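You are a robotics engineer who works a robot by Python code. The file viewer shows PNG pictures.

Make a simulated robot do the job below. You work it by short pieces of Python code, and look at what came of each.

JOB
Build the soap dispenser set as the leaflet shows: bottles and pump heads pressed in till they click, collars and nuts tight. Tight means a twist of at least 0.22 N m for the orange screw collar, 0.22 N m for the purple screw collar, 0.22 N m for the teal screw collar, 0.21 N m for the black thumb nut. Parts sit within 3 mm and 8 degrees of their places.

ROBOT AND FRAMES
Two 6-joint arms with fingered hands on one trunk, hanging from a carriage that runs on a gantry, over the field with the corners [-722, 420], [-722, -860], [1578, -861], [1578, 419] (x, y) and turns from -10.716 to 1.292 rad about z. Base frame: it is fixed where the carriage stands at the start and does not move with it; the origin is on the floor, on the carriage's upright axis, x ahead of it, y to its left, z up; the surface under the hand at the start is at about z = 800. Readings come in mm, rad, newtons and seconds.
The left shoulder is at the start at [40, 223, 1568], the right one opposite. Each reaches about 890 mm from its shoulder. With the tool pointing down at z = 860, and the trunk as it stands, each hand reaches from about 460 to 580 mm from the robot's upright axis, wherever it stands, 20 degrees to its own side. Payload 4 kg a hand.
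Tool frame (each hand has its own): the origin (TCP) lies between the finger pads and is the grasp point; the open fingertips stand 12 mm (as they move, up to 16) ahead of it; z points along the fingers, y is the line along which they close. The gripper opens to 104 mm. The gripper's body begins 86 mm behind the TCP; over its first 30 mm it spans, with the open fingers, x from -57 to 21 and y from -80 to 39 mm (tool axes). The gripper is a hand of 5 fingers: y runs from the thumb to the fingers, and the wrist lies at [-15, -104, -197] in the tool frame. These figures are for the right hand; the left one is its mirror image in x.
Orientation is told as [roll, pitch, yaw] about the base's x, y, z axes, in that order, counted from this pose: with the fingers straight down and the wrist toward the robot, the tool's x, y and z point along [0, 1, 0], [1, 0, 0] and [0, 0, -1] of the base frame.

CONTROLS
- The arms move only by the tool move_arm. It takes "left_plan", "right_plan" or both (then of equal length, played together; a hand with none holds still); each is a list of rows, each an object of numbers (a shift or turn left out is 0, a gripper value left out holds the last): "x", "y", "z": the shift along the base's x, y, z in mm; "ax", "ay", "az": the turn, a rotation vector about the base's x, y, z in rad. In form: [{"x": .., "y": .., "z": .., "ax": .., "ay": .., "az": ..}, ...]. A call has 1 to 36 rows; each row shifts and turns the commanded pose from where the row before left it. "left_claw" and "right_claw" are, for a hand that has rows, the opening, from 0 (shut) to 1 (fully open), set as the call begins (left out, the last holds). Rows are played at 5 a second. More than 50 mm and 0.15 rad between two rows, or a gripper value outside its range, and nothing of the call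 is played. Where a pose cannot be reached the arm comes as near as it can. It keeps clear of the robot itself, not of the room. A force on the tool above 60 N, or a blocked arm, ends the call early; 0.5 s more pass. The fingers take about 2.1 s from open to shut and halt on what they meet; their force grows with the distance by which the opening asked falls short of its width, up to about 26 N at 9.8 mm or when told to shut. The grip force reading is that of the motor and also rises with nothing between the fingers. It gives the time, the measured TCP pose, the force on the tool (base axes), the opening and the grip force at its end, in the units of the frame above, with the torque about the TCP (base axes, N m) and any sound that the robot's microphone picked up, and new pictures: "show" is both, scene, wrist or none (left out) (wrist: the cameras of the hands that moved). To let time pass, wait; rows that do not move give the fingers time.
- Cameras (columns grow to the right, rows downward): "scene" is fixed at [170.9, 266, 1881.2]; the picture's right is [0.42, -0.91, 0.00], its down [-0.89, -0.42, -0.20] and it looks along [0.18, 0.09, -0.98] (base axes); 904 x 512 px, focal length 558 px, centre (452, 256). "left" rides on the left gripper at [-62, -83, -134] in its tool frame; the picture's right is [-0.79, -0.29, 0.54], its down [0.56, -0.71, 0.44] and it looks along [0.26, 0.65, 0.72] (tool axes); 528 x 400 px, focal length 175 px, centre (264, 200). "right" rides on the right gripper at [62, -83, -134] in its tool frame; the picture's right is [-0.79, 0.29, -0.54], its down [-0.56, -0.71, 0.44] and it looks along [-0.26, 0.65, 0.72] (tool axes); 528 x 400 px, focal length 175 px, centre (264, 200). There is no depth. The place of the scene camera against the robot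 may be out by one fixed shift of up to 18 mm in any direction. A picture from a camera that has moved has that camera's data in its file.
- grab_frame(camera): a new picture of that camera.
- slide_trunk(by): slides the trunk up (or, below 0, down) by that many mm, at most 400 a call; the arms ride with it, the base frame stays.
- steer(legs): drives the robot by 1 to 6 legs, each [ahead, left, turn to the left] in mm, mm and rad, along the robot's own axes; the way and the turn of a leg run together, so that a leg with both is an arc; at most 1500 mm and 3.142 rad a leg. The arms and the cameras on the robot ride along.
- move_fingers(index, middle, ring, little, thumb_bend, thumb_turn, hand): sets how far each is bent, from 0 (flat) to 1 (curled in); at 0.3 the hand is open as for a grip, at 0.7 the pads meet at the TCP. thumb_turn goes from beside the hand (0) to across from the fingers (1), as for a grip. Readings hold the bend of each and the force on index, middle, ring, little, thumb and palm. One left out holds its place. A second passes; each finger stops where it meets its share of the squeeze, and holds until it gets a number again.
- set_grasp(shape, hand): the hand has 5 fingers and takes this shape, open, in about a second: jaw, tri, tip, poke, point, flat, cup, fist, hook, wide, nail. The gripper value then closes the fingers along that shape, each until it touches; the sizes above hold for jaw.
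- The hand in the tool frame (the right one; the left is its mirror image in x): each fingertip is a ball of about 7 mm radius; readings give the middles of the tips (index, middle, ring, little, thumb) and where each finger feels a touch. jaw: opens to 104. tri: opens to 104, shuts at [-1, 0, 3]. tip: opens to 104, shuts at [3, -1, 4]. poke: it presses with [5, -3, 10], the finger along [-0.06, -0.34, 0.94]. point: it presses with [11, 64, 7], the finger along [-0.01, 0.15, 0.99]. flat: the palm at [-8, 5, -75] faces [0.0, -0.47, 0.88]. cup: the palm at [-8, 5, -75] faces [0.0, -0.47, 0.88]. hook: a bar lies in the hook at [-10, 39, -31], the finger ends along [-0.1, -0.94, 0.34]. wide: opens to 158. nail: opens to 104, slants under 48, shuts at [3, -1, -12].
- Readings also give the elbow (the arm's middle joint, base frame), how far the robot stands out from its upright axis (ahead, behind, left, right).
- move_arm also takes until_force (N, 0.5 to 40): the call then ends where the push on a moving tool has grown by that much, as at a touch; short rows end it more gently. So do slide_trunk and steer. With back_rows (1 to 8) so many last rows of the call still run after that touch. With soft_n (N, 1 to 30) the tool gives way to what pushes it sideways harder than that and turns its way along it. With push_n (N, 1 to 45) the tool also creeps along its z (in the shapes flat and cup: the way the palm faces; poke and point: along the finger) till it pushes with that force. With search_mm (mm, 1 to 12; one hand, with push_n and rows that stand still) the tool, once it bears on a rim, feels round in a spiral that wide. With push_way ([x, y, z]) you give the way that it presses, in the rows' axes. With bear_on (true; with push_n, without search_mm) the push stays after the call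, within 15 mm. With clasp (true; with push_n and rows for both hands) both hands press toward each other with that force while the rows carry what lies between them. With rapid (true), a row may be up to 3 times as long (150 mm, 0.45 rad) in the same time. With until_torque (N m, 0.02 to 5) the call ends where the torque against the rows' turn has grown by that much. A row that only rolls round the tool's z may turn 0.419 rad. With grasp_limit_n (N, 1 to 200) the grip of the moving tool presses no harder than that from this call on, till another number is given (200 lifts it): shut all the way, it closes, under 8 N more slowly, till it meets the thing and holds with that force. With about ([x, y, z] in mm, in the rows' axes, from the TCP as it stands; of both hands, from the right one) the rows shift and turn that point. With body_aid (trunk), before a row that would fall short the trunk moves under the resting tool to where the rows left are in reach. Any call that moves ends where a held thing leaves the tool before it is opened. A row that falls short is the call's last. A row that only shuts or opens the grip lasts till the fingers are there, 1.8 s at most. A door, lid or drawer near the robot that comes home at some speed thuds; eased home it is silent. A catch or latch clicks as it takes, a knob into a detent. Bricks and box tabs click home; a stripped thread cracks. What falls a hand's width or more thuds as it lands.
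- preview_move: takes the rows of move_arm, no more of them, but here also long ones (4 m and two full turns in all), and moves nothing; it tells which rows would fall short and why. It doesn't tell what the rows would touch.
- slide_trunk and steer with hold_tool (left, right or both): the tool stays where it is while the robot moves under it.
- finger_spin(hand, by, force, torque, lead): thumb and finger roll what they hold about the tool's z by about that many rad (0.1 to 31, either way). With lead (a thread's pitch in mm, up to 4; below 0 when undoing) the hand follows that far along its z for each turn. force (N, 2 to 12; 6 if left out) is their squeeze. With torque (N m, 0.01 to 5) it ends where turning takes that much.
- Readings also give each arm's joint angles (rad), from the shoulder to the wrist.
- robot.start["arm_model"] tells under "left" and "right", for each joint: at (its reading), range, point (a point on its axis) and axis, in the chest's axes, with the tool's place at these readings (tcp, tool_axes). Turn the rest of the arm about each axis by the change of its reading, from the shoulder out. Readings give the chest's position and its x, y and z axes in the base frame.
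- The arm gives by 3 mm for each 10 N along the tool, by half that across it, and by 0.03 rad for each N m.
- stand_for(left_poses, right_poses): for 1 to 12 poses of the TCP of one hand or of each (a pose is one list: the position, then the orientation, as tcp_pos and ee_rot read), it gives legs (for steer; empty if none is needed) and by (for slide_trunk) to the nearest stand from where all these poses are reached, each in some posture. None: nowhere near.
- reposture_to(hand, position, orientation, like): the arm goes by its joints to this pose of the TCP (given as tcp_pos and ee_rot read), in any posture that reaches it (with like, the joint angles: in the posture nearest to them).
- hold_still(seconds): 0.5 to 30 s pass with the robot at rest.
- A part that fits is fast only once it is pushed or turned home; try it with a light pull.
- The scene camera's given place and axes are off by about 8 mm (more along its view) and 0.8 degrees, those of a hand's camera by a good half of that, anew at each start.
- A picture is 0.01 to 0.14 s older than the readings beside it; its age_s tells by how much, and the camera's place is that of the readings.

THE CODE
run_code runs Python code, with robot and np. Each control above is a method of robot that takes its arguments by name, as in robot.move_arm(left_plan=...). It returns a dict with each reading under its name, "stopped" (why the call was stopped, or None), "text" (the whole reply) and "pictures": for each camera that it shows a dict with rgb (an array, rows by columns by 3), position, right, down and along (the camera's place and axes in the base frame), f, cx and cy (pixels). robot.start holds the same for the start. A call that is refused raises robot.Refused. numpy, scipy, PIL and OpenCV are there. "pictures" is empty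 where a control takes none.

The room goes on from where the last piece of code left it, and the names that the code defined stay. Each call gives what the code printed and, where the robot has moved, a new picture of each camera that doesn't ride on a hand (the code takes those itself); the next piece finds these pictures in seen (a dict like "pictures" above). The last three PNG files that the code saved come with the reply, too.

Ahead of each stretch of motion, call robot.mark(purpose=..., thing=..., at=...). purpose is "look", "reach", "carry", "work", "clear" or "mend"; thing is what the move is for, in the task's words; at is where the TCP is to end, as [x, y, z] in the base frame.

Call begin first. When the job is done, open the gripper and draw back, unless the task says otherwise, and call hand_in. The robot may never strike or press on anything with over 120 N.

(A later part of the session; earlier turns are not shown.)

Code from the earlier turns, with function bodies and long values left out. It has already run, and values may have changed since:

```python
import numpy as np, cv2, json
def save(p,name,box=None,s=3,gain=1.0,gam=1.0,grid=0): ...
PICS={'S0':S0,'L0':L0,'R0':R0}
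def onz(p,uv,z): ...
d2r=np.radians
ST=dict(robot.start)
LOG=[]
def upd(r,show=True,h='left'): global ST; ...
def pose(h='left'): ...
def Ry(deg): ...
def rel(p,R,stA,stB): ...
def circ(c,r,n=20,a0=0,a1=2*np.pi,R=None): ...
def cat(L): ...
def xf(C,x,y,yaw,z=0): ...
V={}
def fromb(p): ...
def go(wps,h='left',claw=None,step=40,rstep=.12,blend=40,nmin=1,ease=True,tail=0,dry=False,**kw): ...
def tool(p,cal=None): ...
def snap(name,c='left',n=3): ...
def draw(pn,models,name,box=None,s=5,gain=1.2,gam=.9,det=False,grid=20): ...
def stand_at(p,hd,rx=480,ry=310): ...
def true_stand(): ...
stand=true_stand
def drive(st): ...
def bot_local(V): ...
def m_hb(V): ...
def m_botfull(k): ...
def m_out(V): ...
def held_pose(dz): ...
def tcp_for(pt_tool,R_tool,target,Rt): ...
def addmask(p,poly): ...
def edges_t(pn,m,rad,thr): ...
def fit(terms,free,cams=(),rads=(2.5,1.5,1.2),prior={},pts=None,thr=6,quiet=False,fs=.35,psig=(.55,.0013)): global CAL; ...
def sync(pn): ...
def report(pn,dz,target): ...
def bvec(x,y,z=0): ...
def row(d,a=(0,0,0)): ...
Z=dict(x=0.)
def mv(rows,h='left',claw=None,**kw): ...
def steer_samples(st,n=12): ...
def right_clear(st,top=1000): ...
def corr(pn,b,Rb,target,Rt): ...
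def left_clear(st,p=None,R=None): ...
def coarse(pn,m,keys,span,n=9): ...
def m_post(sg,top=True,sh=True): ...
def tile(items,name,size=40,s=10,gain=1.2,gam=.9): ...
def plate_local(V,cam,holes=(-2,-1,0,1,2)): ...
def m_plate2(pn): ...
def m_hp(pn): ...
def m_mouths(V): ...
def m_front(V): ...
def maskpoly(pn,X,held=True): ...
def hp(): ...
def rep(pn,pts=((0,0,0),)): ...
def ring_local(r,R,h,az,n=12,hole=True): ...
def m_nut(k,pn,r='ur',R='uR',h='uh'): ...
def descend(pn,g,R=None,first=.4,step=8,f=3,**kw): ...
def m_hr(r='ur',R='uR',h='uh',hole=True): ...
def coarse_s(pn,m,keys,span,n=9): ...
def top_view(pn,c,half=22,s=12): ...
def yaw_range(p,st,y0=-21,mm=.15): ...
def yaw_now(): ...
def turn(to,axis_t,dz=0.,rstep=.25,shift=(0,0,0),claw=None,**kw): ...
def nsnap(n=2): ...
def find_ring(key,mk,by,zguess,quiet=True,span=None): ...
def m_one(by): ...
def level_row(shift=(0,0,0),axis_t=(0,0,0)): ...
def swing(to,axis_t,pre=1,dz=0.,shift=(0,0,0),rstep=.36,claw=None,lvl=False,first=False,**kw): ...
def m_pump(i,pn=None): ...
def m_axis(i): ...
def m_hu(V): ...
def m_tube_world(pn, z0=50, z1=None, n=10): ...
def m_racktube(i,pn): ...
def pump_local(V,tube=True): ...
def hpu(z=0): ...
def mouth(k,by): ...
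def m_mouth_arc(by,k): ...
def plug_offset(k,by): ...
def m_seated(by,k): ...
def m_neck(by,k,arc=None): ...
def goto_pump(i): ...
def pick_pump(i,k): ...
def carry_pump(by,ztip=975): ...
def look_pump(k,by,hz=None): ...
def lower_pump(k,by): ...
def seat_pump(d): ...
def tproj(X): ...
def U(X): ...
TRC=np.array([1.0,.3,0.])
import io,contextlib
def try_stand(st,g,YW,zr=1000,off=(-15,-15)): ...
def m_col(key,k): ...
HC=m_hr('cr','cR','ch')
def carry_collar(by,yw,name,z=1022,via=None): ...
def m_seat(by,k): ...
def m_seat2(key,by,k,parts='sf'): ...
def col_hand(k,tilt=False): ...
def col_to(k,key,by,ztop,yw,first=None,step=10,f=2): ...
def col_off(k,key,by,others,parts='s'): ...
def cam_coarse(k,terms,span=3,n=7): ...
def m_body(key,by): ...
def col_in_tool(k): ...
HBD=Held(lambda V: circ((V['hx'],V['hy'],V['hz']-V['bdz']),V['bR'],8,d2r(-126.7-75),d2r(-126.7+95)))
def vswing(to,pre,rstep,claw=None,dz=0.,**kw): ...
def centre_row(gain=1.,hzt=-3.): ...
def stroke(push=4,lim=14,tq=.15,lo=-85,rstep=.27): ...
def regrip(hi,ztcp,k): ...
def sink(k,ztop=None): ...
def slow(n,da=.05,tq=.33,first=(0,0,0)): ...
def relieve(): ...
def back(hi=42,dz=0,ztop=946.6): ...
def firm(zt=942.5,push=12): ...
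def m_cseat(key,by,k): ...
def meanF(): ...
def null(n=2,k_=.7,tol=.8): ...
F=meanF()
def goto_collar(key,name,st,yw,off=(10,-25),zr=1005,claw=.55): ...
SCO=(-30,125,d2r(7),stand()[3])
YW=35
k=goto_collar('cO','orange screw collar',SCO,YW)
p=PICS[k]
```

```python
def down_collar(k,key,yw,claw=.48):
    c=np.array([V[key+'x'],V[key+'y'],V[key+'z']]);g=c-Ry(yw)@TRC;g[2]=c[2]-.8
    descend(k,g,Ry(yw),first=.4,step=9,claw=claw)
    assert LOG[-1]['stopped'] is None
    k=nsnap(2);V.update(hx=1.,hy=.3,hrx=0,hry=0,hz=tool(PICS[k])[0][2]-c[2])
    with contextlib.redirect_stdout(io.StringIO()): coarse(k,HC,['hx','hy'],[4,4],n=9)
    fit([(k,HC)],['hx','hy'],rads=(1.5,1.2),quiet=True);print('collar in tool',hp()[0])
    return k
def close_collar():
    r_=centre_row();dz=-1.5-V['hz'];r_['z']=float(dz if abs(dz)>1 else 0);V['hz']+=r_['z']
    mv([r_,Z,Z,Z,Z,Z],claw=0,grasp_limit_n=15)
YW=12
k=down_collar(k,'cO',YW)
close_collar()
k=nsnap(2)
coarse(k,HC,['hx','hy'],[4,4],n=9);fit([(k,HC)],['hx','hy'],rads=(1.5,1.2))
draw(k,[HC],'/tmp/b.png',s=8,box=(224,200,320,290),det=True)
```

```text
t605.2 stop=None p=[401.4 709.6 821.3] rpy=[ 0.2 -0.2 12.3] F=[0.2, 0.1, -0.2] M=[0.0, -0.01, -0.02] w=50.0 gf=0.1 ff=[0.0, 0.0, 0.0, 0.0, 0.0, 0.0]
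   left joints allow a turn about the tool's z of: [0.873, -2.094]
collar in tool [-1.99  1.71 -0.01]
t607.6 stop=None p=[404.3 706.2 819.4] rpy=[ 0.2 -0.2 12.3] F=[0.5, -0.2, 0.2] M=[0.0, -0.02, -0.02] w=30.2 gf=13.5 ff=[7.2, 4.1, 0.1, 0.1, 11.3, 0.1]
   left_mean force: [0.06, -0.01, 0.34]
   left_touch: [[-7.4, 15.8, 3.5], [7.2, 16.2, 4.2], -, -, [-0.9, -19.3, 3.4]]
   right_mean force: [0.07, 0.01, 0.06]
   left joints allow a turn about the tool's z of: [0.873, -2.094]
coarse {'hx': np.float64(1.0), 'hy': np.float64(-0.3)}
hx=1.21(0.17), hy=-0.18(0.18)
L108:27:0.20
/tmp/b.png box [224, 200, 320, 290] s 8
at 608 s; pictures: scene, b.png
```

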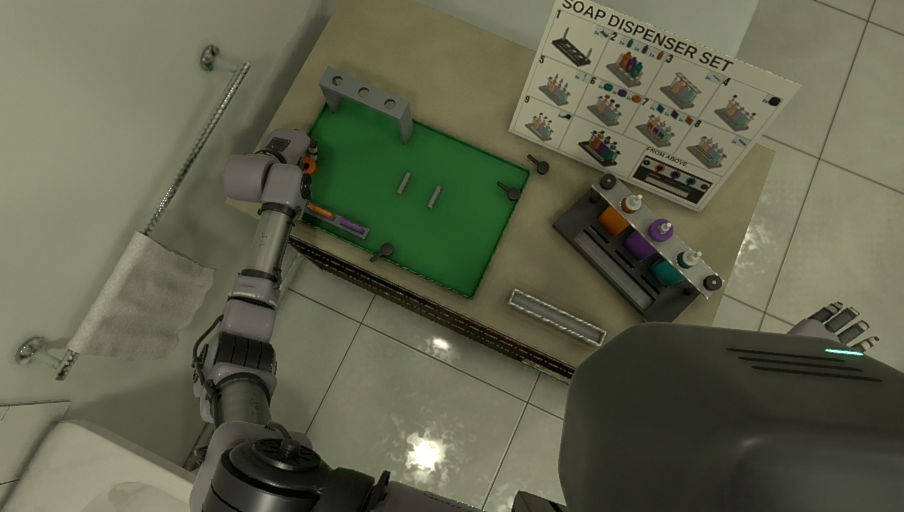

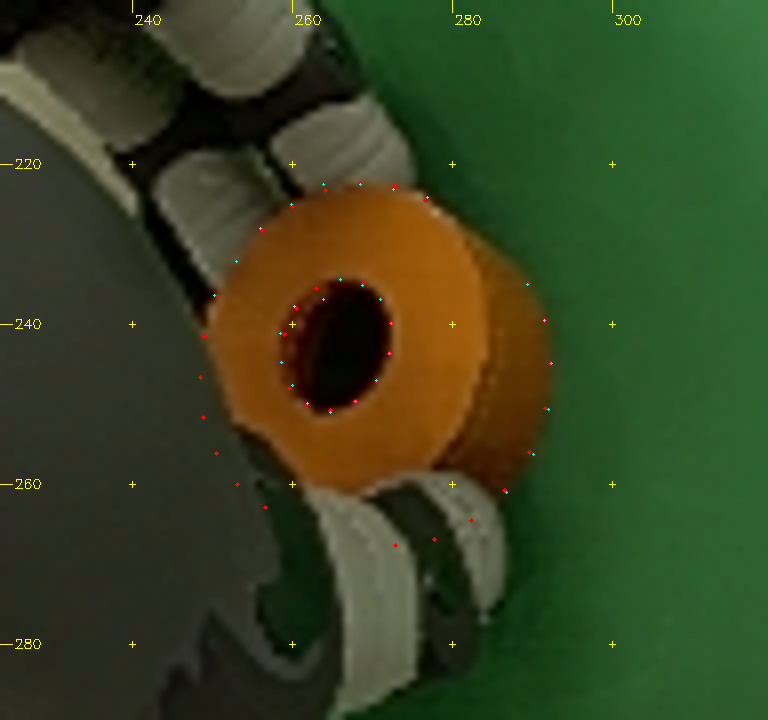

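```python
p0,_=pose()
k=carry_collar(68,30,'orange screw collar',z=1015,via=[((p0[0],p0[1],905),None)])
col_hand(k)
snap('S21','scene',3)
draw(k,[HC,m_seat2('qO',68,k),m_cseat('qP',0,k),m_front],'/tmp/b.png',s=5,box=(200,170,420,370))
```

```text
left: leaflet 137 way [[430.0, 547.0], [469.0, 471.0], [502.0, 393.0], [527.0, 312.0], [546.0, 230.0], [557.0, 146.0]] [ 560.  103. 1015.]
t610.1 stop=None p=[ 428.5  546.5 1015.6] rpy=[-0.2  0.6 57.5] F=[0.4, 0.6, -0.8] M=[-0.01, 0.0, -0.01] w=29.1 gf=15.0 ff=[8.2, 5.4, 0.1, 0.0, 13.0, 0.1]
   left_touch: [[-6.7, 16.0, 4.2], [6.6, 17.1, 3.0], -, -, [-1.4, -18.9, 2.1]]
   left joints allow a turn about the tool's z of: [2.443, -0.873]
t612.1 stop=None p=[ 558.9  118.4 1015.4] rpy=[-0.2  0.1 31.6] F=[0.6, 0.0, -0.4] M=[0.0, 0.03, -0.02] w=29.1 gf=14.9 ff=[8.2, 5.3, 0.1, 0.0, 12.9, 0.0]
   left_touch: [[-7.2, 16.1, 4.8], [7.0, 17.4, 2.1], -, -, [-1.2, -19.4, 3.0]]
   stand [ -33.8   -55.5    -0.34 1390.8 ] wanted [ -36.41  -52.66   -0.37 1389.4 ]
hx=0.85(0.16), hy=0.32(0.16)
L109:28:0.14
/tmp/b.png box [200, 170, 420, 370] s 5
at 612 s; pictures: scene, b.png
```

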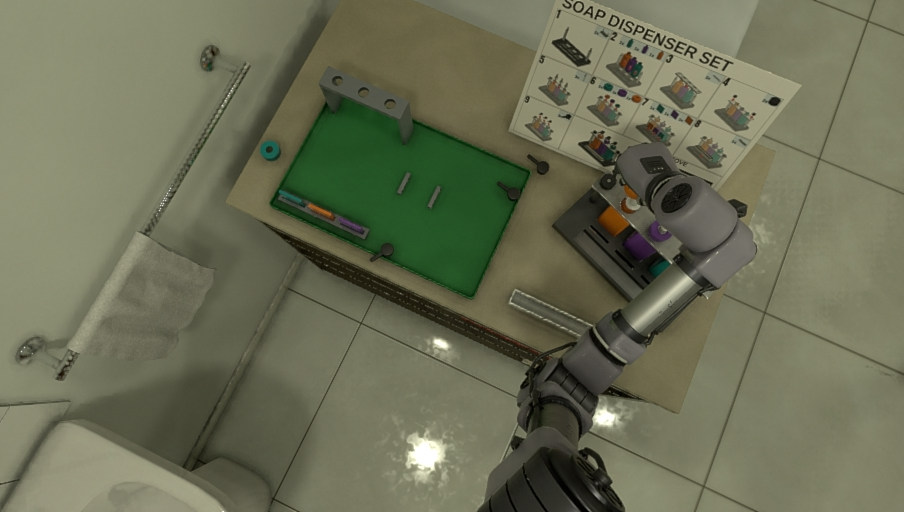

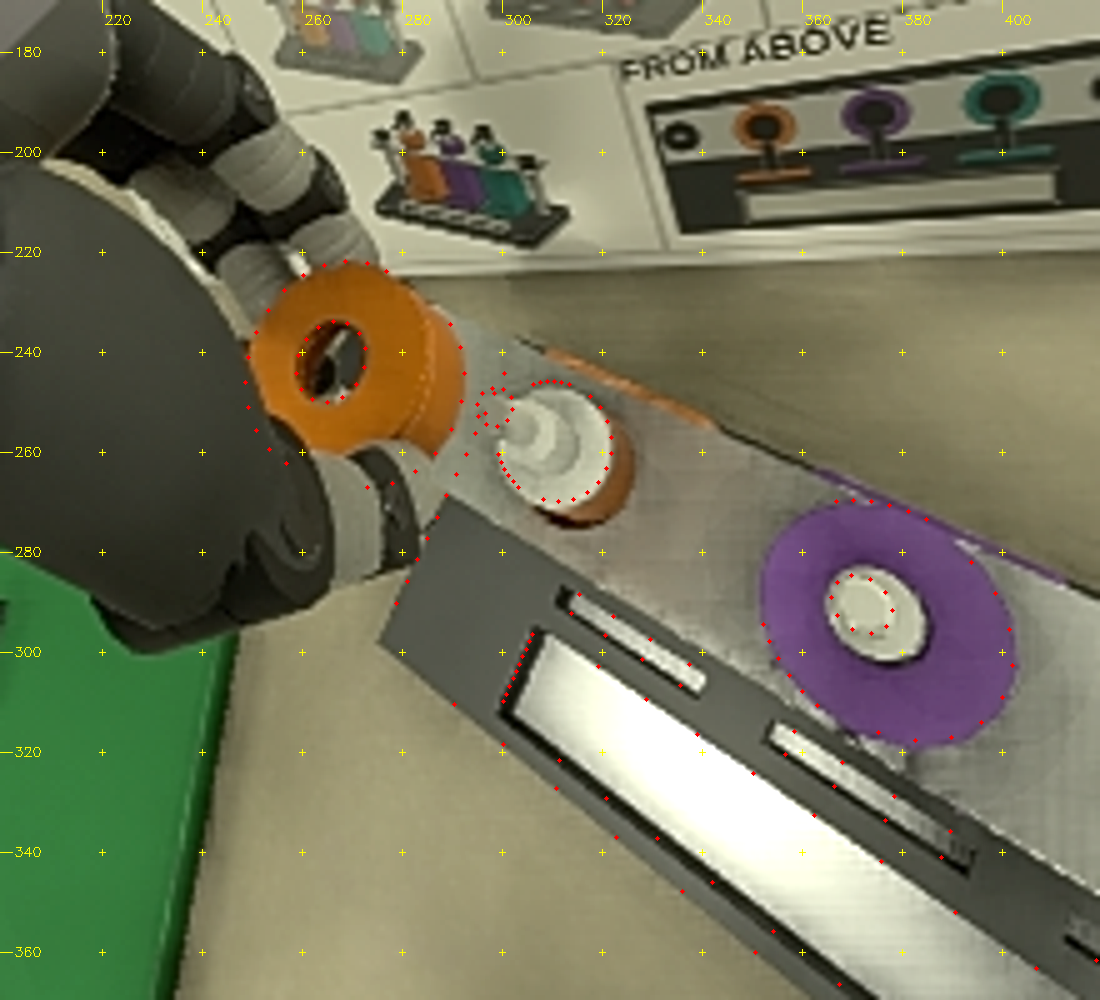

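```python
def m_cflat(key,by):
    return lambda V: xf(cat([circ((V[key+'x'],by+V[key+'y'],V['ctz']),V['cR'],20),circ((V[key+'x'],by+V[key+'y'],V['ctz']),V['cr'],10)]),V['bx'],V['by'],V['bw'])
fit([(k,m_seat2('qO',68,k)),(k,m_cflat('qP',0))],['qOx','qOy'],(k,),rads=(2.5,1.5,1.2),thr=5,prior=dict(qOx=1,qOy=1),psig=(1,.0013))
draw(k,[m_seat2('qO',68,k),m_cflat('qP',0)],'/tmp/a.png',s=6,box=(280,225,420,330))
col_to(k,'qO',68,965,30,first=998)
k=nsnap(3);col_hand(k)
def col_off2(k,key,by,terms):
    cam_coarse(k,terms,span=2,n=5)
    p=PICS[k];m0=p['mask'];p['mask']=np.zeros_like(m0)
    fit([(k,m) for m in terms]+[(k,m_seat2(key,by,k,'s'))],[],(k,),rads=(1.5,1.2),thr=6,psig=(1.2,.0013))
    p['mask']=m0
    tp,tR=tool(p);w=tp+tR@hp()[0];P_=fromb([V[key+'x'],by+V[key+'y'],0]);print('collar top',w,'off',(w-P_)[:2]);return P_-w,w[2]
d,zt=col_off2(k,'qO',68,[m_cflat('qP',0)])
draw(k,[HC,m_seat2('qO',68,k,'s'),m_cflat('qP',0)],'/tmp/b.png',s=7,box=(234,210,394,320))
```

```text
qOx=0.15(0.24), qOy=0.69(0.34)
L109 [0.36 0.15 0.01] [ 0. -0. -0.] sd [0.21 0.17 0.7 ]
L109:29:0.14 L109:24:0.28
/tmp/a.png box [280, 225, 420, 330] s 6
t615.5 stop=None p=[561.5 104.  962.9] rpy=[-0.2  0.  30.2] F=[0.2, -0.6, -0.2] M=[-0.01, 0.01, 0.01] w=29.2 gf=15.2 ff=[9.0, 4.7, 0.0, 0.0, 13.1, 0.0]
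   left_touch: [[-6.7, 16.1, 3.8], [7.3, 17.1, 3.7], -, -, [-1.1, -19.7, 3.2]]
   left joints allow a turn about the tool's z of: [2.618, -1.222]
hx=0.78(0.18), hy=-0.01(0.20)
L110:26:0.25
cam coarse [-1.  0.  0.]
L110 [-0.32 -0.16  0.6 ] [ 0.    0.   -0.01] sd [0.16 0.15 0.42]
L110:24:0.28 L110:7:0.28
collar top [560.14 104.49 964.95] off [1.37 0.31]
/tmp/b.png box [234, 210, 394, 320] s 7
at 616 s; pictures: scene, a.png, b.png
```

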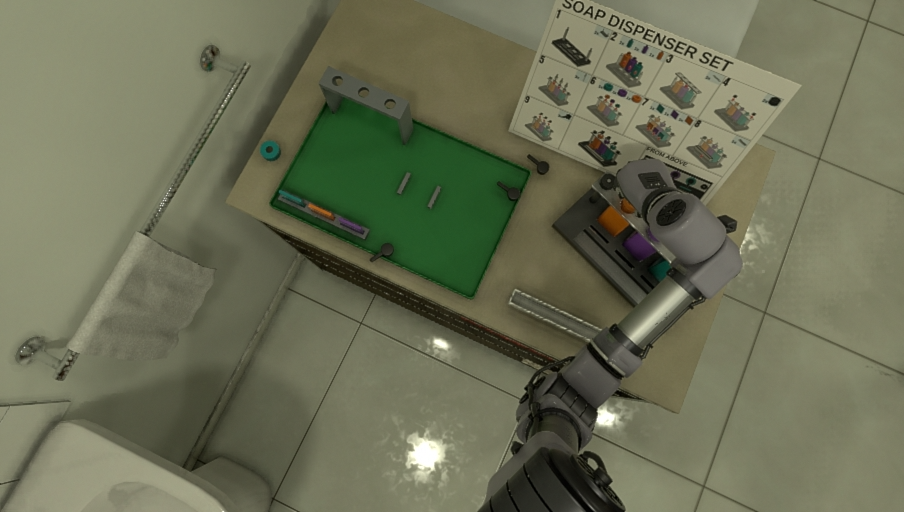

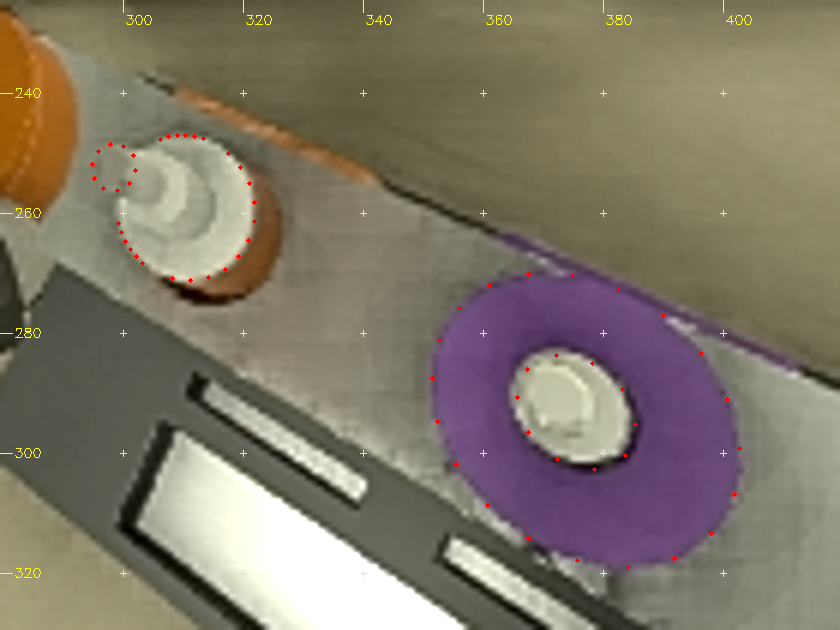

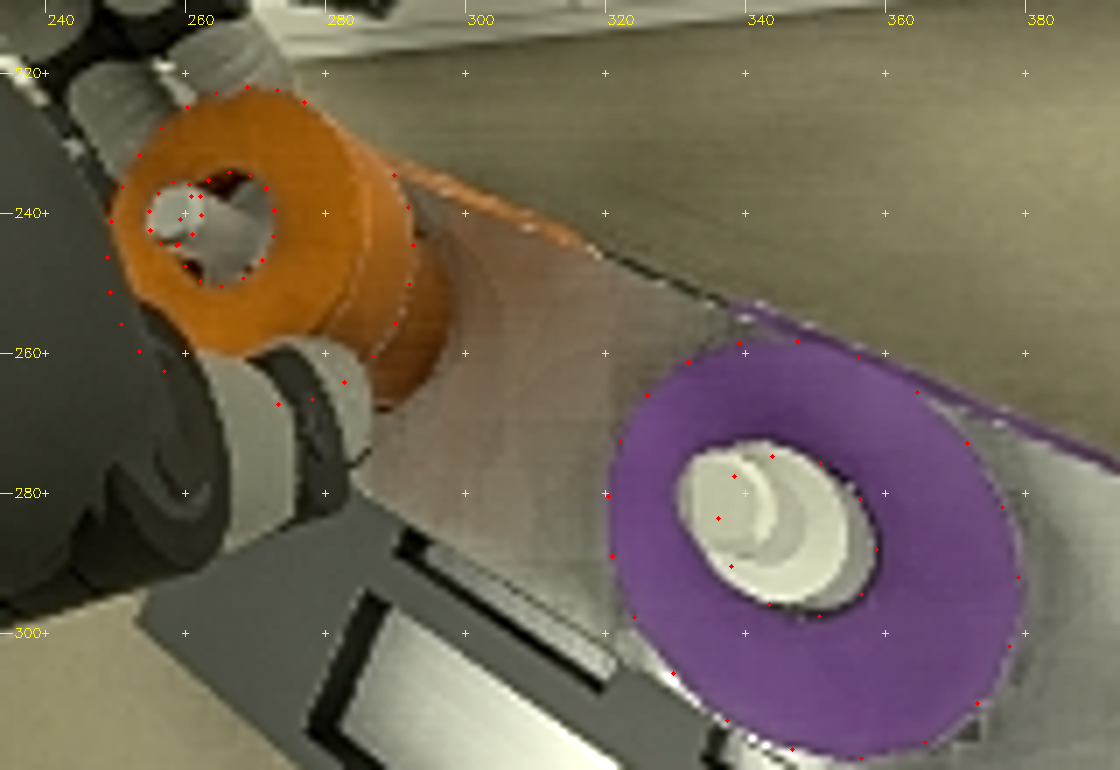

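```python
mv([row([d[0],d[1],-1.5]),row([0,0,-2.5]),row([0,0,-2.5]),row([0,0,-2.5])],until_force=2.5)
robot.mark(purpose='work',thing='orange screw collar',at=[559,104,943])
mv([Z,Z,Z,Z],push_n=4)
print('collar top',ST['left_tcp_pos'][2]-V['hz'])
AXC=np.array([V['hx'],V['hy'],0.])
vswing(-78,[],.25,push_n=4,until_torque=.15)
AXC=np.array([1.,.1,0.])
k=nsnap(2);save(PICS[k],'/tmp/a.png',(200,170,380,330),5,1.3,.9,20)
```

```text
t617.0 stop=stopped in row 4 (left hand): the force on the tool changed by as much as was asked; the commanded pose now lies on the row's line, as far along as the tool got p=[557.6 103.4 957.2] rpy=[-0.2  0.  30.2] F=[-0.7, -0.5, 1.1] M=[0.02, 0.01, 0.01] w=29.2 gf=15.3 ff=[9.1, 5.0, 0.1, 0.1, 13.6, 0.0]
   left_touch: [[-6.8, 16.8, 3.9], [5.5, 16.4, 3.2], -, -, [-0.8, -19.8, 3.3]]
   left joints allow a turn about the tool's z of: [2.618, -1.222]
   stopped in row 4 (left hand): the force on the tool changed by as much as was asked; the commanded pose now lies on the row's line, as far along as the tool got
t617.9 stop=None p=[556.6 104.2 957.4] rpy=[-0.2 -0.1 30.2] F=[-1.4, -0.7, 4.3] M=[0.01, -0.04, 0.0] w=29.2 gf=15.0 ff=[9.1, 4.8, 0.1, 0.0, 14.6, 0.0]
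   left_mean force: [-0.82, -0.31, 3.05]
   left_touch: [[-7.2, 15.5, 4.5], [6.7, 15.8, 4.7], -, -, [-0.5, -19.3, 2.2]]
   right_mean force: [0.12, 0.06, -0.08]
   left joints allow a turn about the tool's z of: [2.618, -1.222]
collar top 958.9
t620.2 yaw=-78 rp=[ 0.2 -0.2] p=[558.1, 104.1, 953.4] F=[0.4, -1.9, 3.8] M=[-0.01, -0.04, 0.05] w=29.3 ff=[10.0, 6.1, 0.0, 0.0, 13.2, 0.0] stop=None ['heard: pop']
at 620 s; pictures: scene, a.png
```

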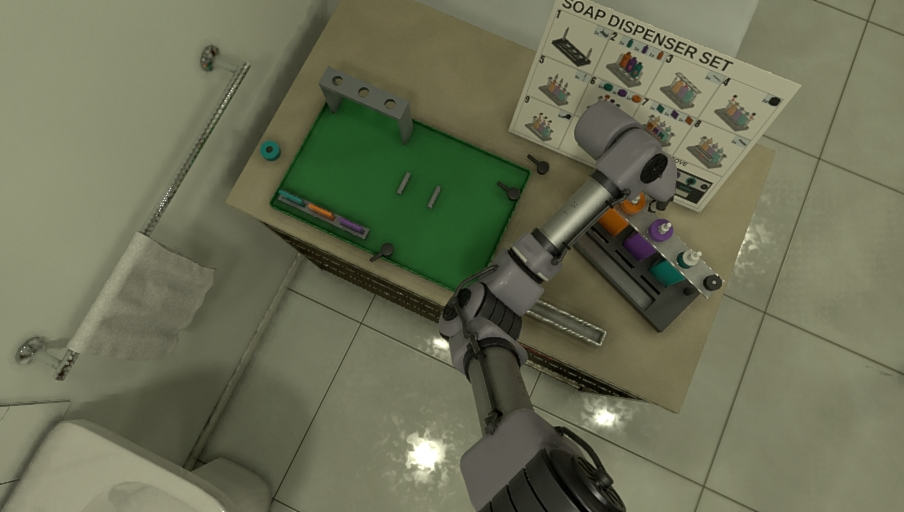

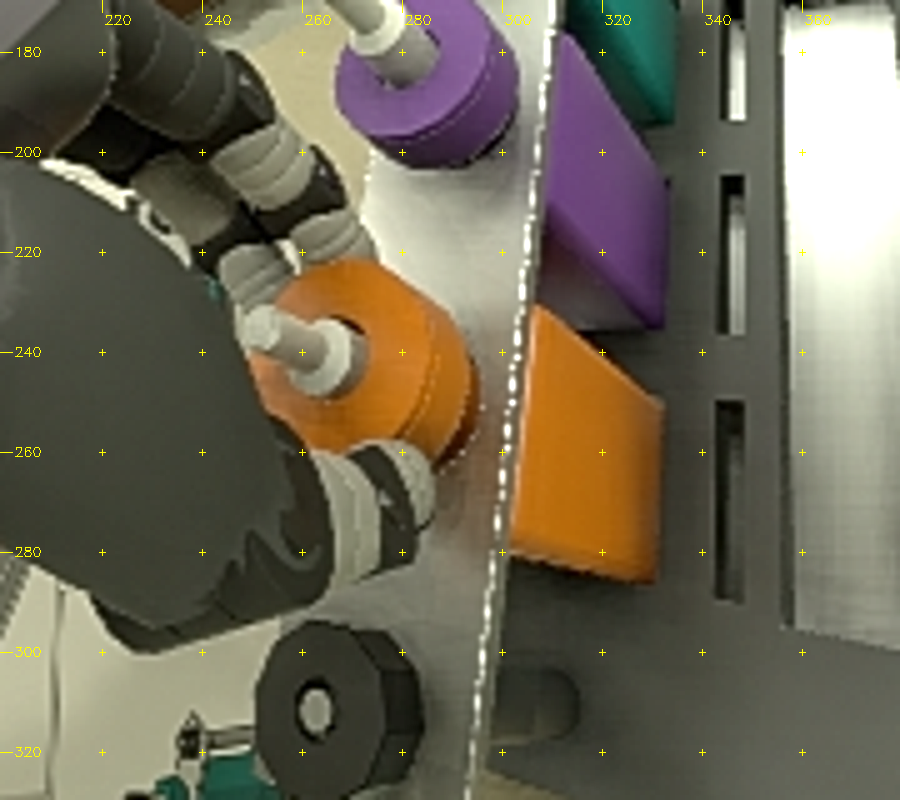

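```python
ZT=[954.5]
def back(hi=38,dz=0.):
    vswing(hi,[Z,Z],.3,claw=.45,dz=dz)
    k=nsnap(2);V['bdz']=959.7-ZT[0];sink(k,ZT[0])
    ZT[0]=.5*ZT[0]+.5*(959.7-V['bdz']);return k
def stroke(k,push=None,lim=14,tq=.15,lo=-78,rstep=.25,below=3.5):
    r_=centre_row();e=ZT[0]-below-tool(PICS[k])[0][2];r_['z']=float(e if abs(e)>1 else 0)
    kw=dict(push_n=push) if push else {}
    r=vswing(lo,[r_,Z,Z,Z],rstep,claw=0,dz=0 if push else -.9,until_torque=tq,grasp_limit_n=lim,**kw);ZT[0]-=.88
    return r
k=back(dz=-1)
r=stroke(k,push=3)
for i in range(3):
    k=back()
    if 'heard' in LOG[-1]['text']: break
    r=stroke(k)
    if r['stopped']: break
print(ZT)
draw(k,[HC,HBD],'/tmp/b.png',s=9,box=(234,205,304,275),det=True)
```

```text
t624.8 yaw=38 rp=[-0.1 -0.2] p=[557.7, 103.5, 949.0] F=[-0.3, -1.2, -0.8] M=[0.01, 0.0, 0.02] w=46.9 ff=[0.1, 0.0, 0.0, 0.0, 0.1, 0.2] stop=None []
   L112: collar in tool [ 0.35  1.11 -4.93], body stands out 6.4
t628.6 yaw=-78 rp=[ 0.3 -0.1] p=[557.2, 104.8, 947.8] F=[-1.2, -0.2, 2.8] M=[0.02, 0.01, 0.02] w=29.8 ff=[6.4, 7.1, 0.1, 0.0, 13.4, 0.1] stop=None []
t632.2 yaw=38 rp=[-0.2  0.1] p=[558.1, 104.0, 945.7] F=[0.5, 0.4, 0.3] M=[0.0, -0.02, 0.01] w=47.2 ff=[0.0, 0.0, 0.1, 0.1, 0.0, 0.0] stop=None []
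   L113: collar in tool [ 0.57  0.88 -6.61], body stands out 7.3
t635.5 yaw=-78 rp=[0.2 0.1] p=[558.8, 104.7, 947.7] F=[-0.2, 0.3, -0.3] M=[-0.03, 0.03, 0.03] w=27.6 ff=[6.5, 7.1, 0.1, 0.0, 13.1, 0.1] stop=None []
t639.0 yaw=39 rp=[0.1 0.1] p=[560.8, 104.2, 948.0] F=[-0.8, 0.5, -0.8] M=[0.01, 0.04, 0.0] w=45.9 ff=[0.1, 0.0, 0.1, 0.0, 0.1, 0.1] stop=None []
   L114: collar in tool [ 1.29 -0.38 -3.1 ], body stands out 7.9
t642.5 yaw=-78 rp=[ 0.4 -0.1] p=[556.9, 105.1, 946.5] F=[-2.5, 0.8, -0.5] M=[-0.01, 0.03, 0.04] w=29.1 ff=[7.5, 6.5, 0.1, 0.1, 14.0, 0.0] stop=None []
t646.0 yaw=38 rp=[0.1 0. ] p=[559.3, 103.6, 946.7] F=[0.4, -0.7, 0.5] M=[0.0, 0.0, 0.02] w=46.9 ff=[0.0, 0.1, 0.0, 0.1, 0.0, 0.0] stop=None []
   L115: collar in tool [ 0.61  0.73 -3.75], body stands out 9.2
t648.6 yaw=-3 rp=[ 0.6 -0.1] p=[559.2, 104.1, 946.8] F=[-2.3, 0.1, 0.7] M=[-0.02, 0.0, -0.06] w=29.1 ff=[6.5, 6.0, 0.0, 0.0, 12.6, 0.0] stop=stopped in row 10 (left hand): the torque grew by the amount asked; the commanded pose is now the measured one []
[np.float64(949.8361150267599)]
/tmp/b.png box [234, 205, 304, 275] s 9
at 649 s; pictures: scene, b.png
```

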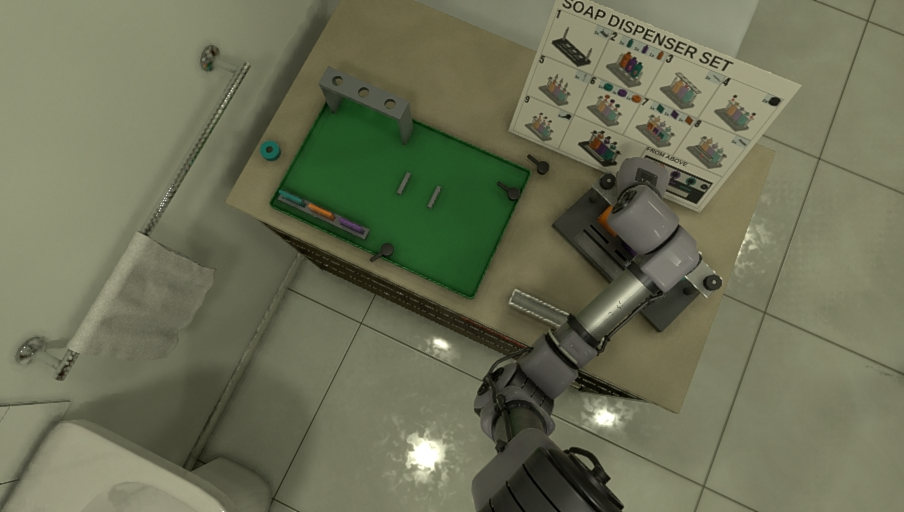

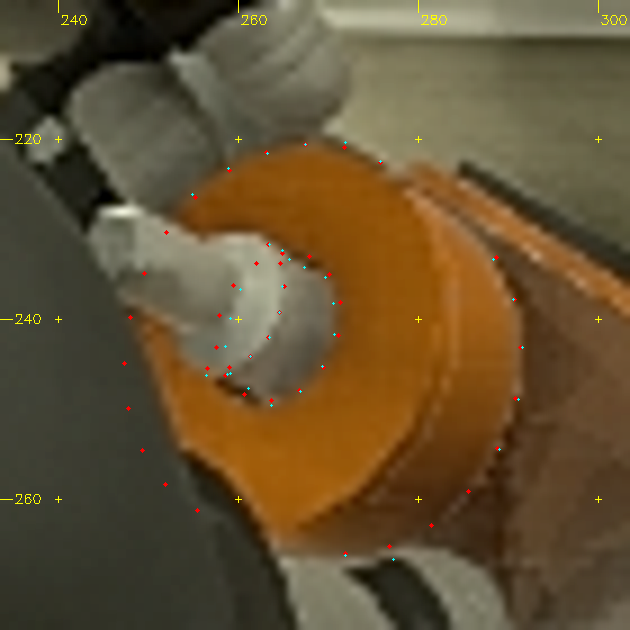

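```python
r=vswing(-78,[],.22,dz=-.6,until_torque=.18)
for i in range(3):
    if r['stopped']: break
    k=back()
    if 'heard' in LOG[-1]['text'] or ZT[0]<947.6: break
    r=stroke(k,tq=.18,rstep=.22)
print(ZT)
draw(k,[HC,HBD],'/tmp/b.png',s=9,box=(234,205,304,275),det=True)
```

```text
t650.6 yaw=-78 rp=[ 0.7 -0.2] p=[559.3, 104.6, 946.3] F=[-1.4, -0.1, 0.8] M=[-0.04, 0.01, 0.02] w=28.8 ff=[7.3, 6.2, 0.1, 0.1, 12.2, 0.0] stop=None []
t654.1 yaw=38 rp=[ 0.3 -0.3] p=[559.7, 103.5, 945.9] F=[0.3, 0.7, 0.3] M=[0.0, -0.02, -0.02] w=46.5 ff=[0.1, 0.0, 0.1, 0.1, 0.0, 0.0] stop=None []
   L116: collar in tool [ 2.1   0.79 -3.51], body stands out 9.0
t656.9 yaw=-12 rp=[0.7 0.3] p=[558.9, 103.2, 944.4] F=[0.3, -1.0, -0.3] M=[0.02, -0.01, 0.01] w=25.7 ff=[6.5, 8.1, 0.1, 0.1, 14.2, 0.1] stop=stopped in row 11 (left hand): the torque grew by the amount asked; the commanded pose is now the measured one []
[np.float64(949.3994823045448)]
/tmp/b.png box [234, 205, 304, 275] s 9
at 657 s; pictures: scene, b.png
```

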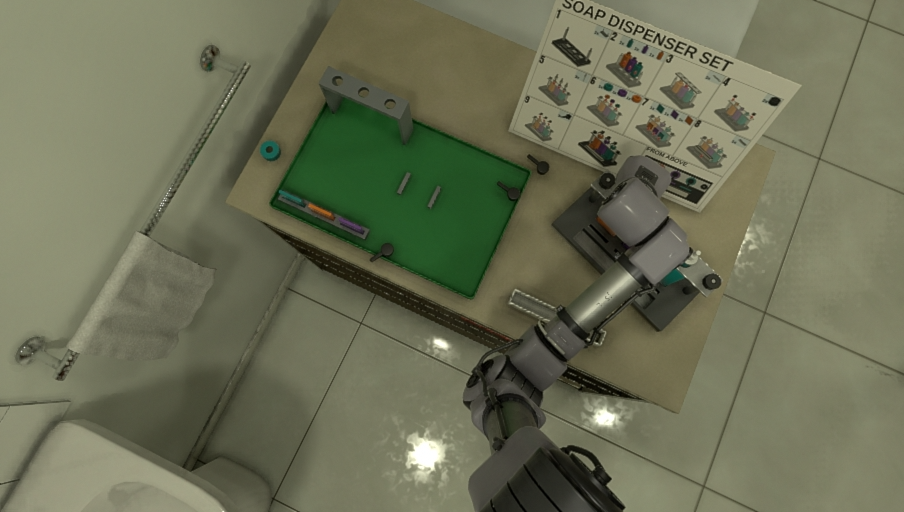

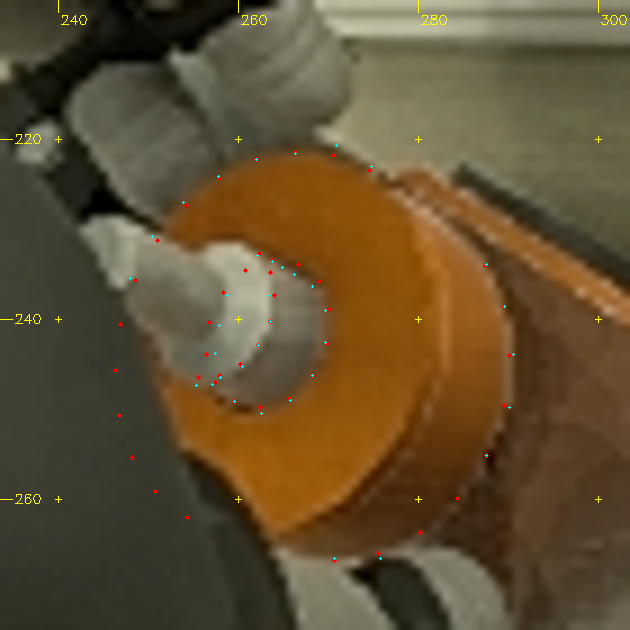

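```python
k=nsnap(3);save(PICS[k],'/tmp/a.png',(200,170,380,330),5,1.3,.9,20)
R=pose()[1]
r=upd(robot.move_arm(left_plan=[Z]+[row((0,0,0),(0,0,-.1))]*5+[Z],about=(R@AXC).tolist(),push_n=4,until_torque=.2))
```

```text
t658.8 stop=None p=[559.4 104.  944.6] rpy=[  1.1   0.1 -40.3] F=[-1.8, 0.4, 3.5] M=[0.06, 0.06, 0.03] w=26.5 gf=14.0 ff=[7.2, 7.0, 0.0, 0.1, 15.6, 0.0]
   left_touch: [[-5.4, 16.3, 3.9], [8.4, 15.7, 4.0], -, -, [-0.2, -19.3, 3.3]]
   left joints allow a turn about the tool's z of: [1.396, -2.443]
at 659 s; pictures: scene, a.png
```

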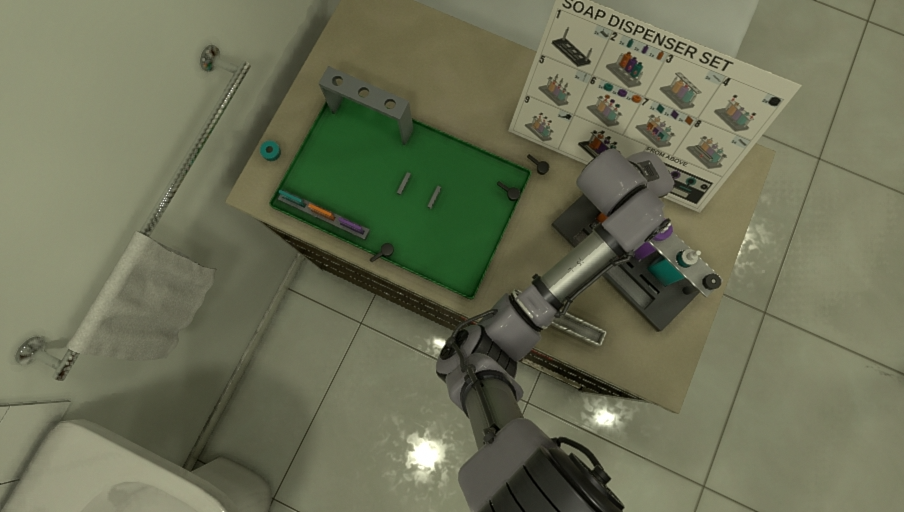

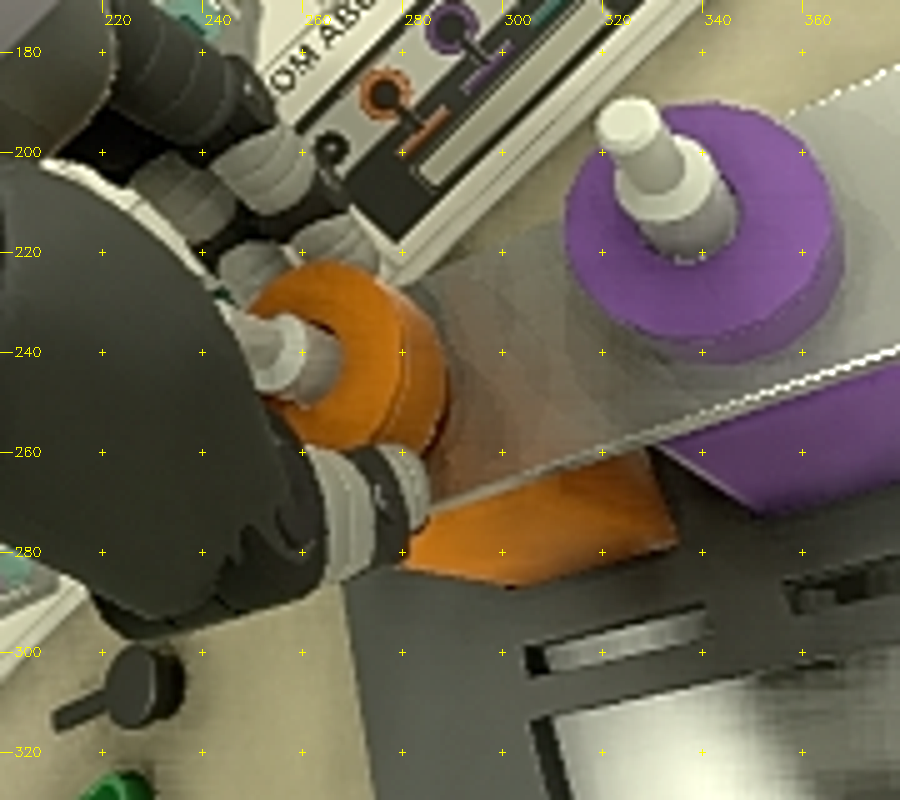

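```python
r=vswing(-78,[],.2,push_n=4,until_torque=.2)
for i in range(3):
    if r['stopped']: break
    k=back(dz=1.5)
    if 'heard' in LOG[-1]['text'] or ZT[0]<947.4: break
    r=stroke(k,push=3.5,tq=.2,rstep=.2,below=2.5)
print(ZT)
draw(k,[HC,HBD],'/tmp/b.png',s=9,box=(234,205,304,275),det=True)
```

```text
t660.2 yaw=-78 rp=[0.7 0.5] p=[558.2, 104.4, 943.9] F=[-1.7, 0.1, 2.9] M=[-0.01, 0.02, 0.02] w=26.4 ff=[7.5, 7.6, 0.1, 0.0, 15.5, 0.0] stop=None []
t663.7 yaw=38 rp=[0.4 0.2] p=[560.4, 102.6, 946.1] F=[0.8, -0.5, 0.8] M=[0.02, 0.0, 0.05] w=45.9 ff=[0.1, 0.1, 0.0, 0.0, 0.1, 0.0] stop=None []
   L118: collar in tool [ 3.18  3.59 -3.92], body stands out 10.5
t667.3 yaw=-78 rp=[ 0.3 -0.4] p=[560.1, 105.9, 944.2] F=[0.3, -1.1, 2.9] M=[-0.02, -0.01, 0.04] w=29.5 ff=[8.6, 5.9, 0.0, 0.0, 12.7, 0.0] stop=None []
t670.8 yaw=38 rp=[-0.2 -0.1] p=[561.7, 105.6, 944.0] F=[-0.6, -0.3, -0.6] M=[0.0, -0.02, 0.0] w=46.5 ff=[0.1, 0.1, 0.0, 0.0, 0.0, 0.0] stop=None []
   L119: collar in tool [ 1.31 -0.61 -3.93], body stands out 11.2
t674.5 yaw=-78 rp=[ 0.7 -0.4] p=[560.1, 105.6, 945.3] F=[-1.3, -0.2, 4.0] M=[0.02, 0.05, 0.02] w=26.8 ff=[7.5, 7.2, 0.0, 0.1, 14.5, 0.0] stop=None []
t678.6 yaw=38 rp=[ 0.2 -0.2] p=[562.2, 106.6, 944.6] F=[1.2, -0.1, 0.2] M=[-0.04, 0.0, 0.0] w=46.4 ff=[0.0, 0.0, 0.0, 0.1, 0.0, 0.1] stop=None []
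   L120: collar in tool [ 0.67  0.09 -2.55], body stands out 12.3
t683.4 yaw=-78 rp=[ 0.4 -0.1] p=[560.7, 106.9, 942.0] F=[-1.6, -0.5, 3.8] M=[-0.01, -0.02, 0.04] w=30.1 ff=[7.1, 7.5, 0.0, 0.0, 13.3, 0.0] stop=None []
[np.float64(946.608629671843)]
/tmp/b.png box [234, 205, 304, 275] s 9
at 683 s; pictures: scene, b.png
```

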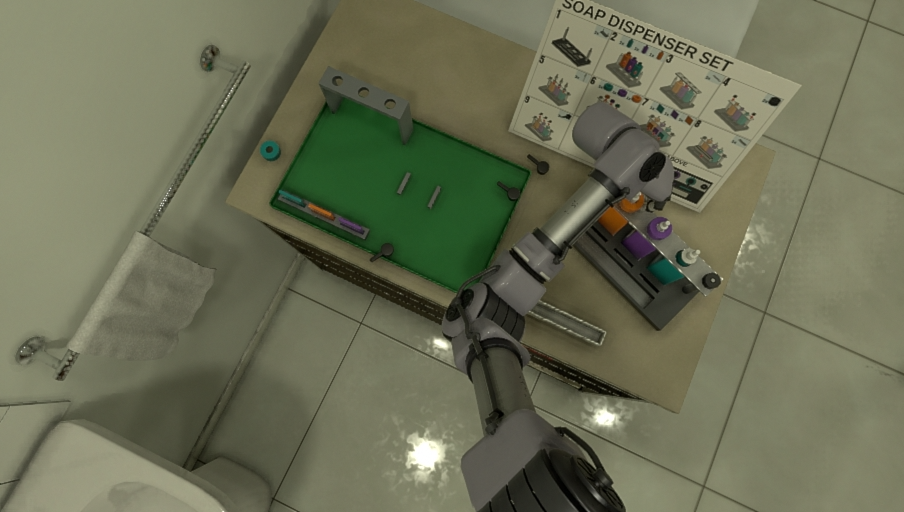

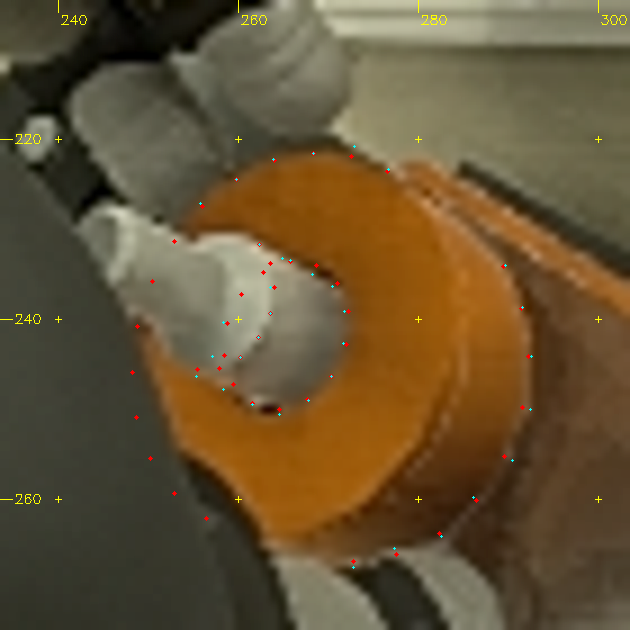

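```python
k=back(dz=2)
def firm(k,zt=943.5,push=13):
    r_=centre_row();e=zt-tool(PICS[k])[0][2];r_['z']=float(e if abs(e)>1 else 0)
    mv([r_,Z,Z,Z,Z],claw=0,grasp_limit_n=200)
    mv([row([-.8,-.2,0]),row([-.5,-.1,0]),Z,Z],push_n=push)
firm(k)
r=slow(20,da=.1,tq=.13)
```

```text
t687.0 yaw=38 rp=[-0.1  0.2] p=[561.2, 107.3, 944.3] F=[-1.5, 0.7, -0.4] M=[-0.02, -0.01, -0.03] w=48.1 ff=[0.0, 0.1, 0.0, 0.1, 0.0, 0.0] stop=None ['heard: snap']
   L121: collar in tool [ 0.51  0.09 -1.94], body stands out 13.4
t688.5 stop=None p=[561.9 105.7 944.3] rpy=[ 0.3  0.1 37.8] F=[0.0, -0.9, 0.0] M=[0.02, 0.01, -0.01] w=30.8 gf=18.4 ff=[4.9, 7.5, 0.0, 0.0, 13.1, 0.1]
   left_mean force: [-0.07, -0.05, -0.06]
   left_touch: [[-4.0, 16.4, 4.0], [9.0, 15.9, 4.0], -, -, [-0.6, -19.9, 1.9]]
   right_mean force: [0.29, -0.09, 0.08]
   left joints allow a turn about the tool's z of: [2.793, -1.222]
   heard: pop
t689.5 stop=None p=[562.7 107.4 942. ] rpy=[ 0.1  0.1 37.9] F=[-2.2, -1.8, 12.1] M=[-0.04, 0.11, -0.03] w=28.7 gf=26.4 ff=[10.1, 13.5, 0.1, 0.1, 25.7, 0.0]
   left_mean force: [-1.69, -1.43, 14.25]
   left_touch: [[-4.7, 16.4, 3.2], [8.9, 15.0, 3.6], -, -, [0.8, -19.8, 1.9]]
   right_mean force: [-0.1, 0.1, 0.48]
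   left joints allow a turn about the tool's z of: [2.793, -1.222]
   heard: snap
t694.3 yaw=-75.9 p=[559.7, 106.9, 941.8] F=[-1.8, 0.3, 2.3] M=[0.02, 0.0, 0.17] w=28.1 ff=[9.0, 14.3, 0.0, 0.0, 24.9, 0.0] stop=stopped in row 22 (left hand): the torque grew by the amount asked; the commanded pose is now the measured one ['left_mean force: [-7.15, -2.64, 11.89]', 'heard: pop']
at 694 s; pictures: scene
```

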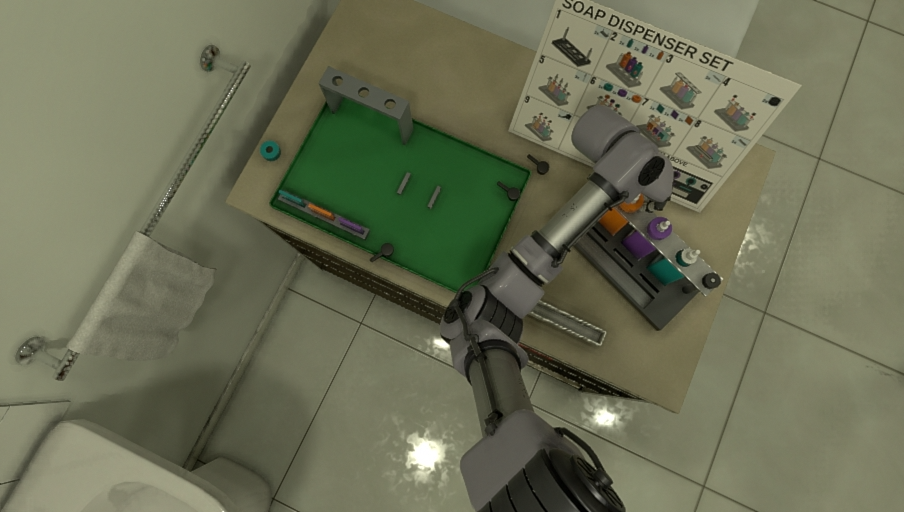

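```python
mv([row([-1.5,-.1,0]),row([-.6,0,0]),Z,Z],push_n=13)
r=slow(2,da=.04,tq=.3)
```

```text
t695.2 stop=None p=[558.4 105.6 939.9] rpy=[  0.3  -0.2 -75.9] F=[-3.2, 0.6, 14.1] M=[0.05, -0.04, 0.13] w=28.2 gf=26.7 ff=[9.6, 14.5, 0.0, 0.0, 26.6, 0.1]
   left_mean force: [-3.45, -0.06, 12.84]
   left_touch: [[-4.7, 16.4, 3.6], [9.2, 16.3, 2.7], -, -, [0.0, -18.6, 1.8]]
   right_mean force: [-0.13, 0.48, 0.34]
   left joints allow a turn about the tool's z of: [0.873, -3.142]
   heard: snap
t696.1 yaw=-80.2 p=[558.6, 105.9, 939.8] F=[-5.4, 1.7, 15.0] M=[0.06, -0.01, 0.23] w=28.4 ff=[10.1, 14.4, 0.0, 0.1, 27.7, 0.0] stop=None ['left_mean force: [-5.63, 1.07, 14.58]']
at 696 s; pictures: scene
```

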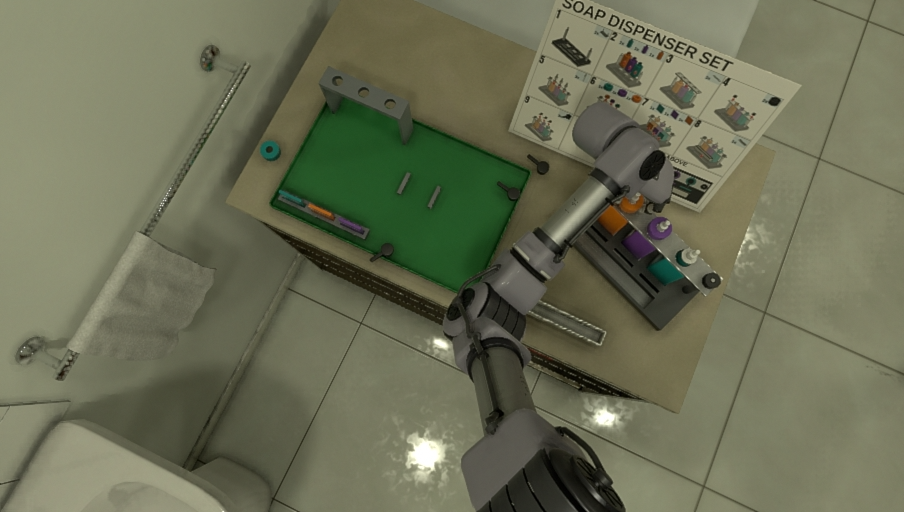

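```python
r=slow(2,da=.045,tq=.3,first=(-1.2,.4,0))
```

```text
t697.0 yaw=-85.0 p=[558.6, 106.2, 940.8] F=[-0.4, -0.5, 10.3] M=[0.0, -0.04, 0.37] w=28.4 ff=[9.5, 15.6, 0.1, 0.0, 26.6, 0.0] stop=None ['left_mean force: [-0.68, 0.54, 10.18]']
at 697 s; pictures: scene
```

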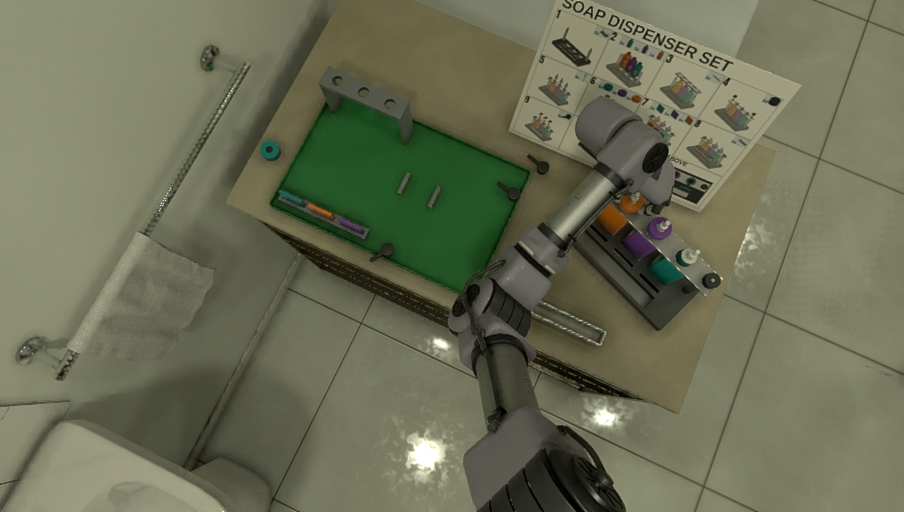

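```python
R=pose()[1]
upd(robot.move_arm(left_plan=[row([0,0,0],(0,0,.06)),row([0,0,0],(0,0,.06)),row([0,0,0],(0,0,.05)),Z,Z,Z,Z],about=(R@AXC).tolist(),grasp_limit_n=15))
```

```text
t698.5 stop=None p=[557.7 105.2 941.1] rpy=[  0.6  -0.5 -76.3] F=[-2.5, -0.2, 10.8] M=[0.02, -0.03, 0.03] w=31.5 gf=14.5 ff=[6.1, 9.9, 0.0, 0.0, 14.6, 0.0]
   left_mean force: [-1.78, -0.84, 10.93]
   left_touch: [[-3.9, 16.0, 3.4], [10.1, 15.8, 2.5], -, -, [2.7, -19.0, 2.0]]
   right_mean force: [-0.29, 0.15, 0.26]
   left joints allow a turn about the tool's z of: [0.873, -3.142]
at 699 s; pictures: scene
```

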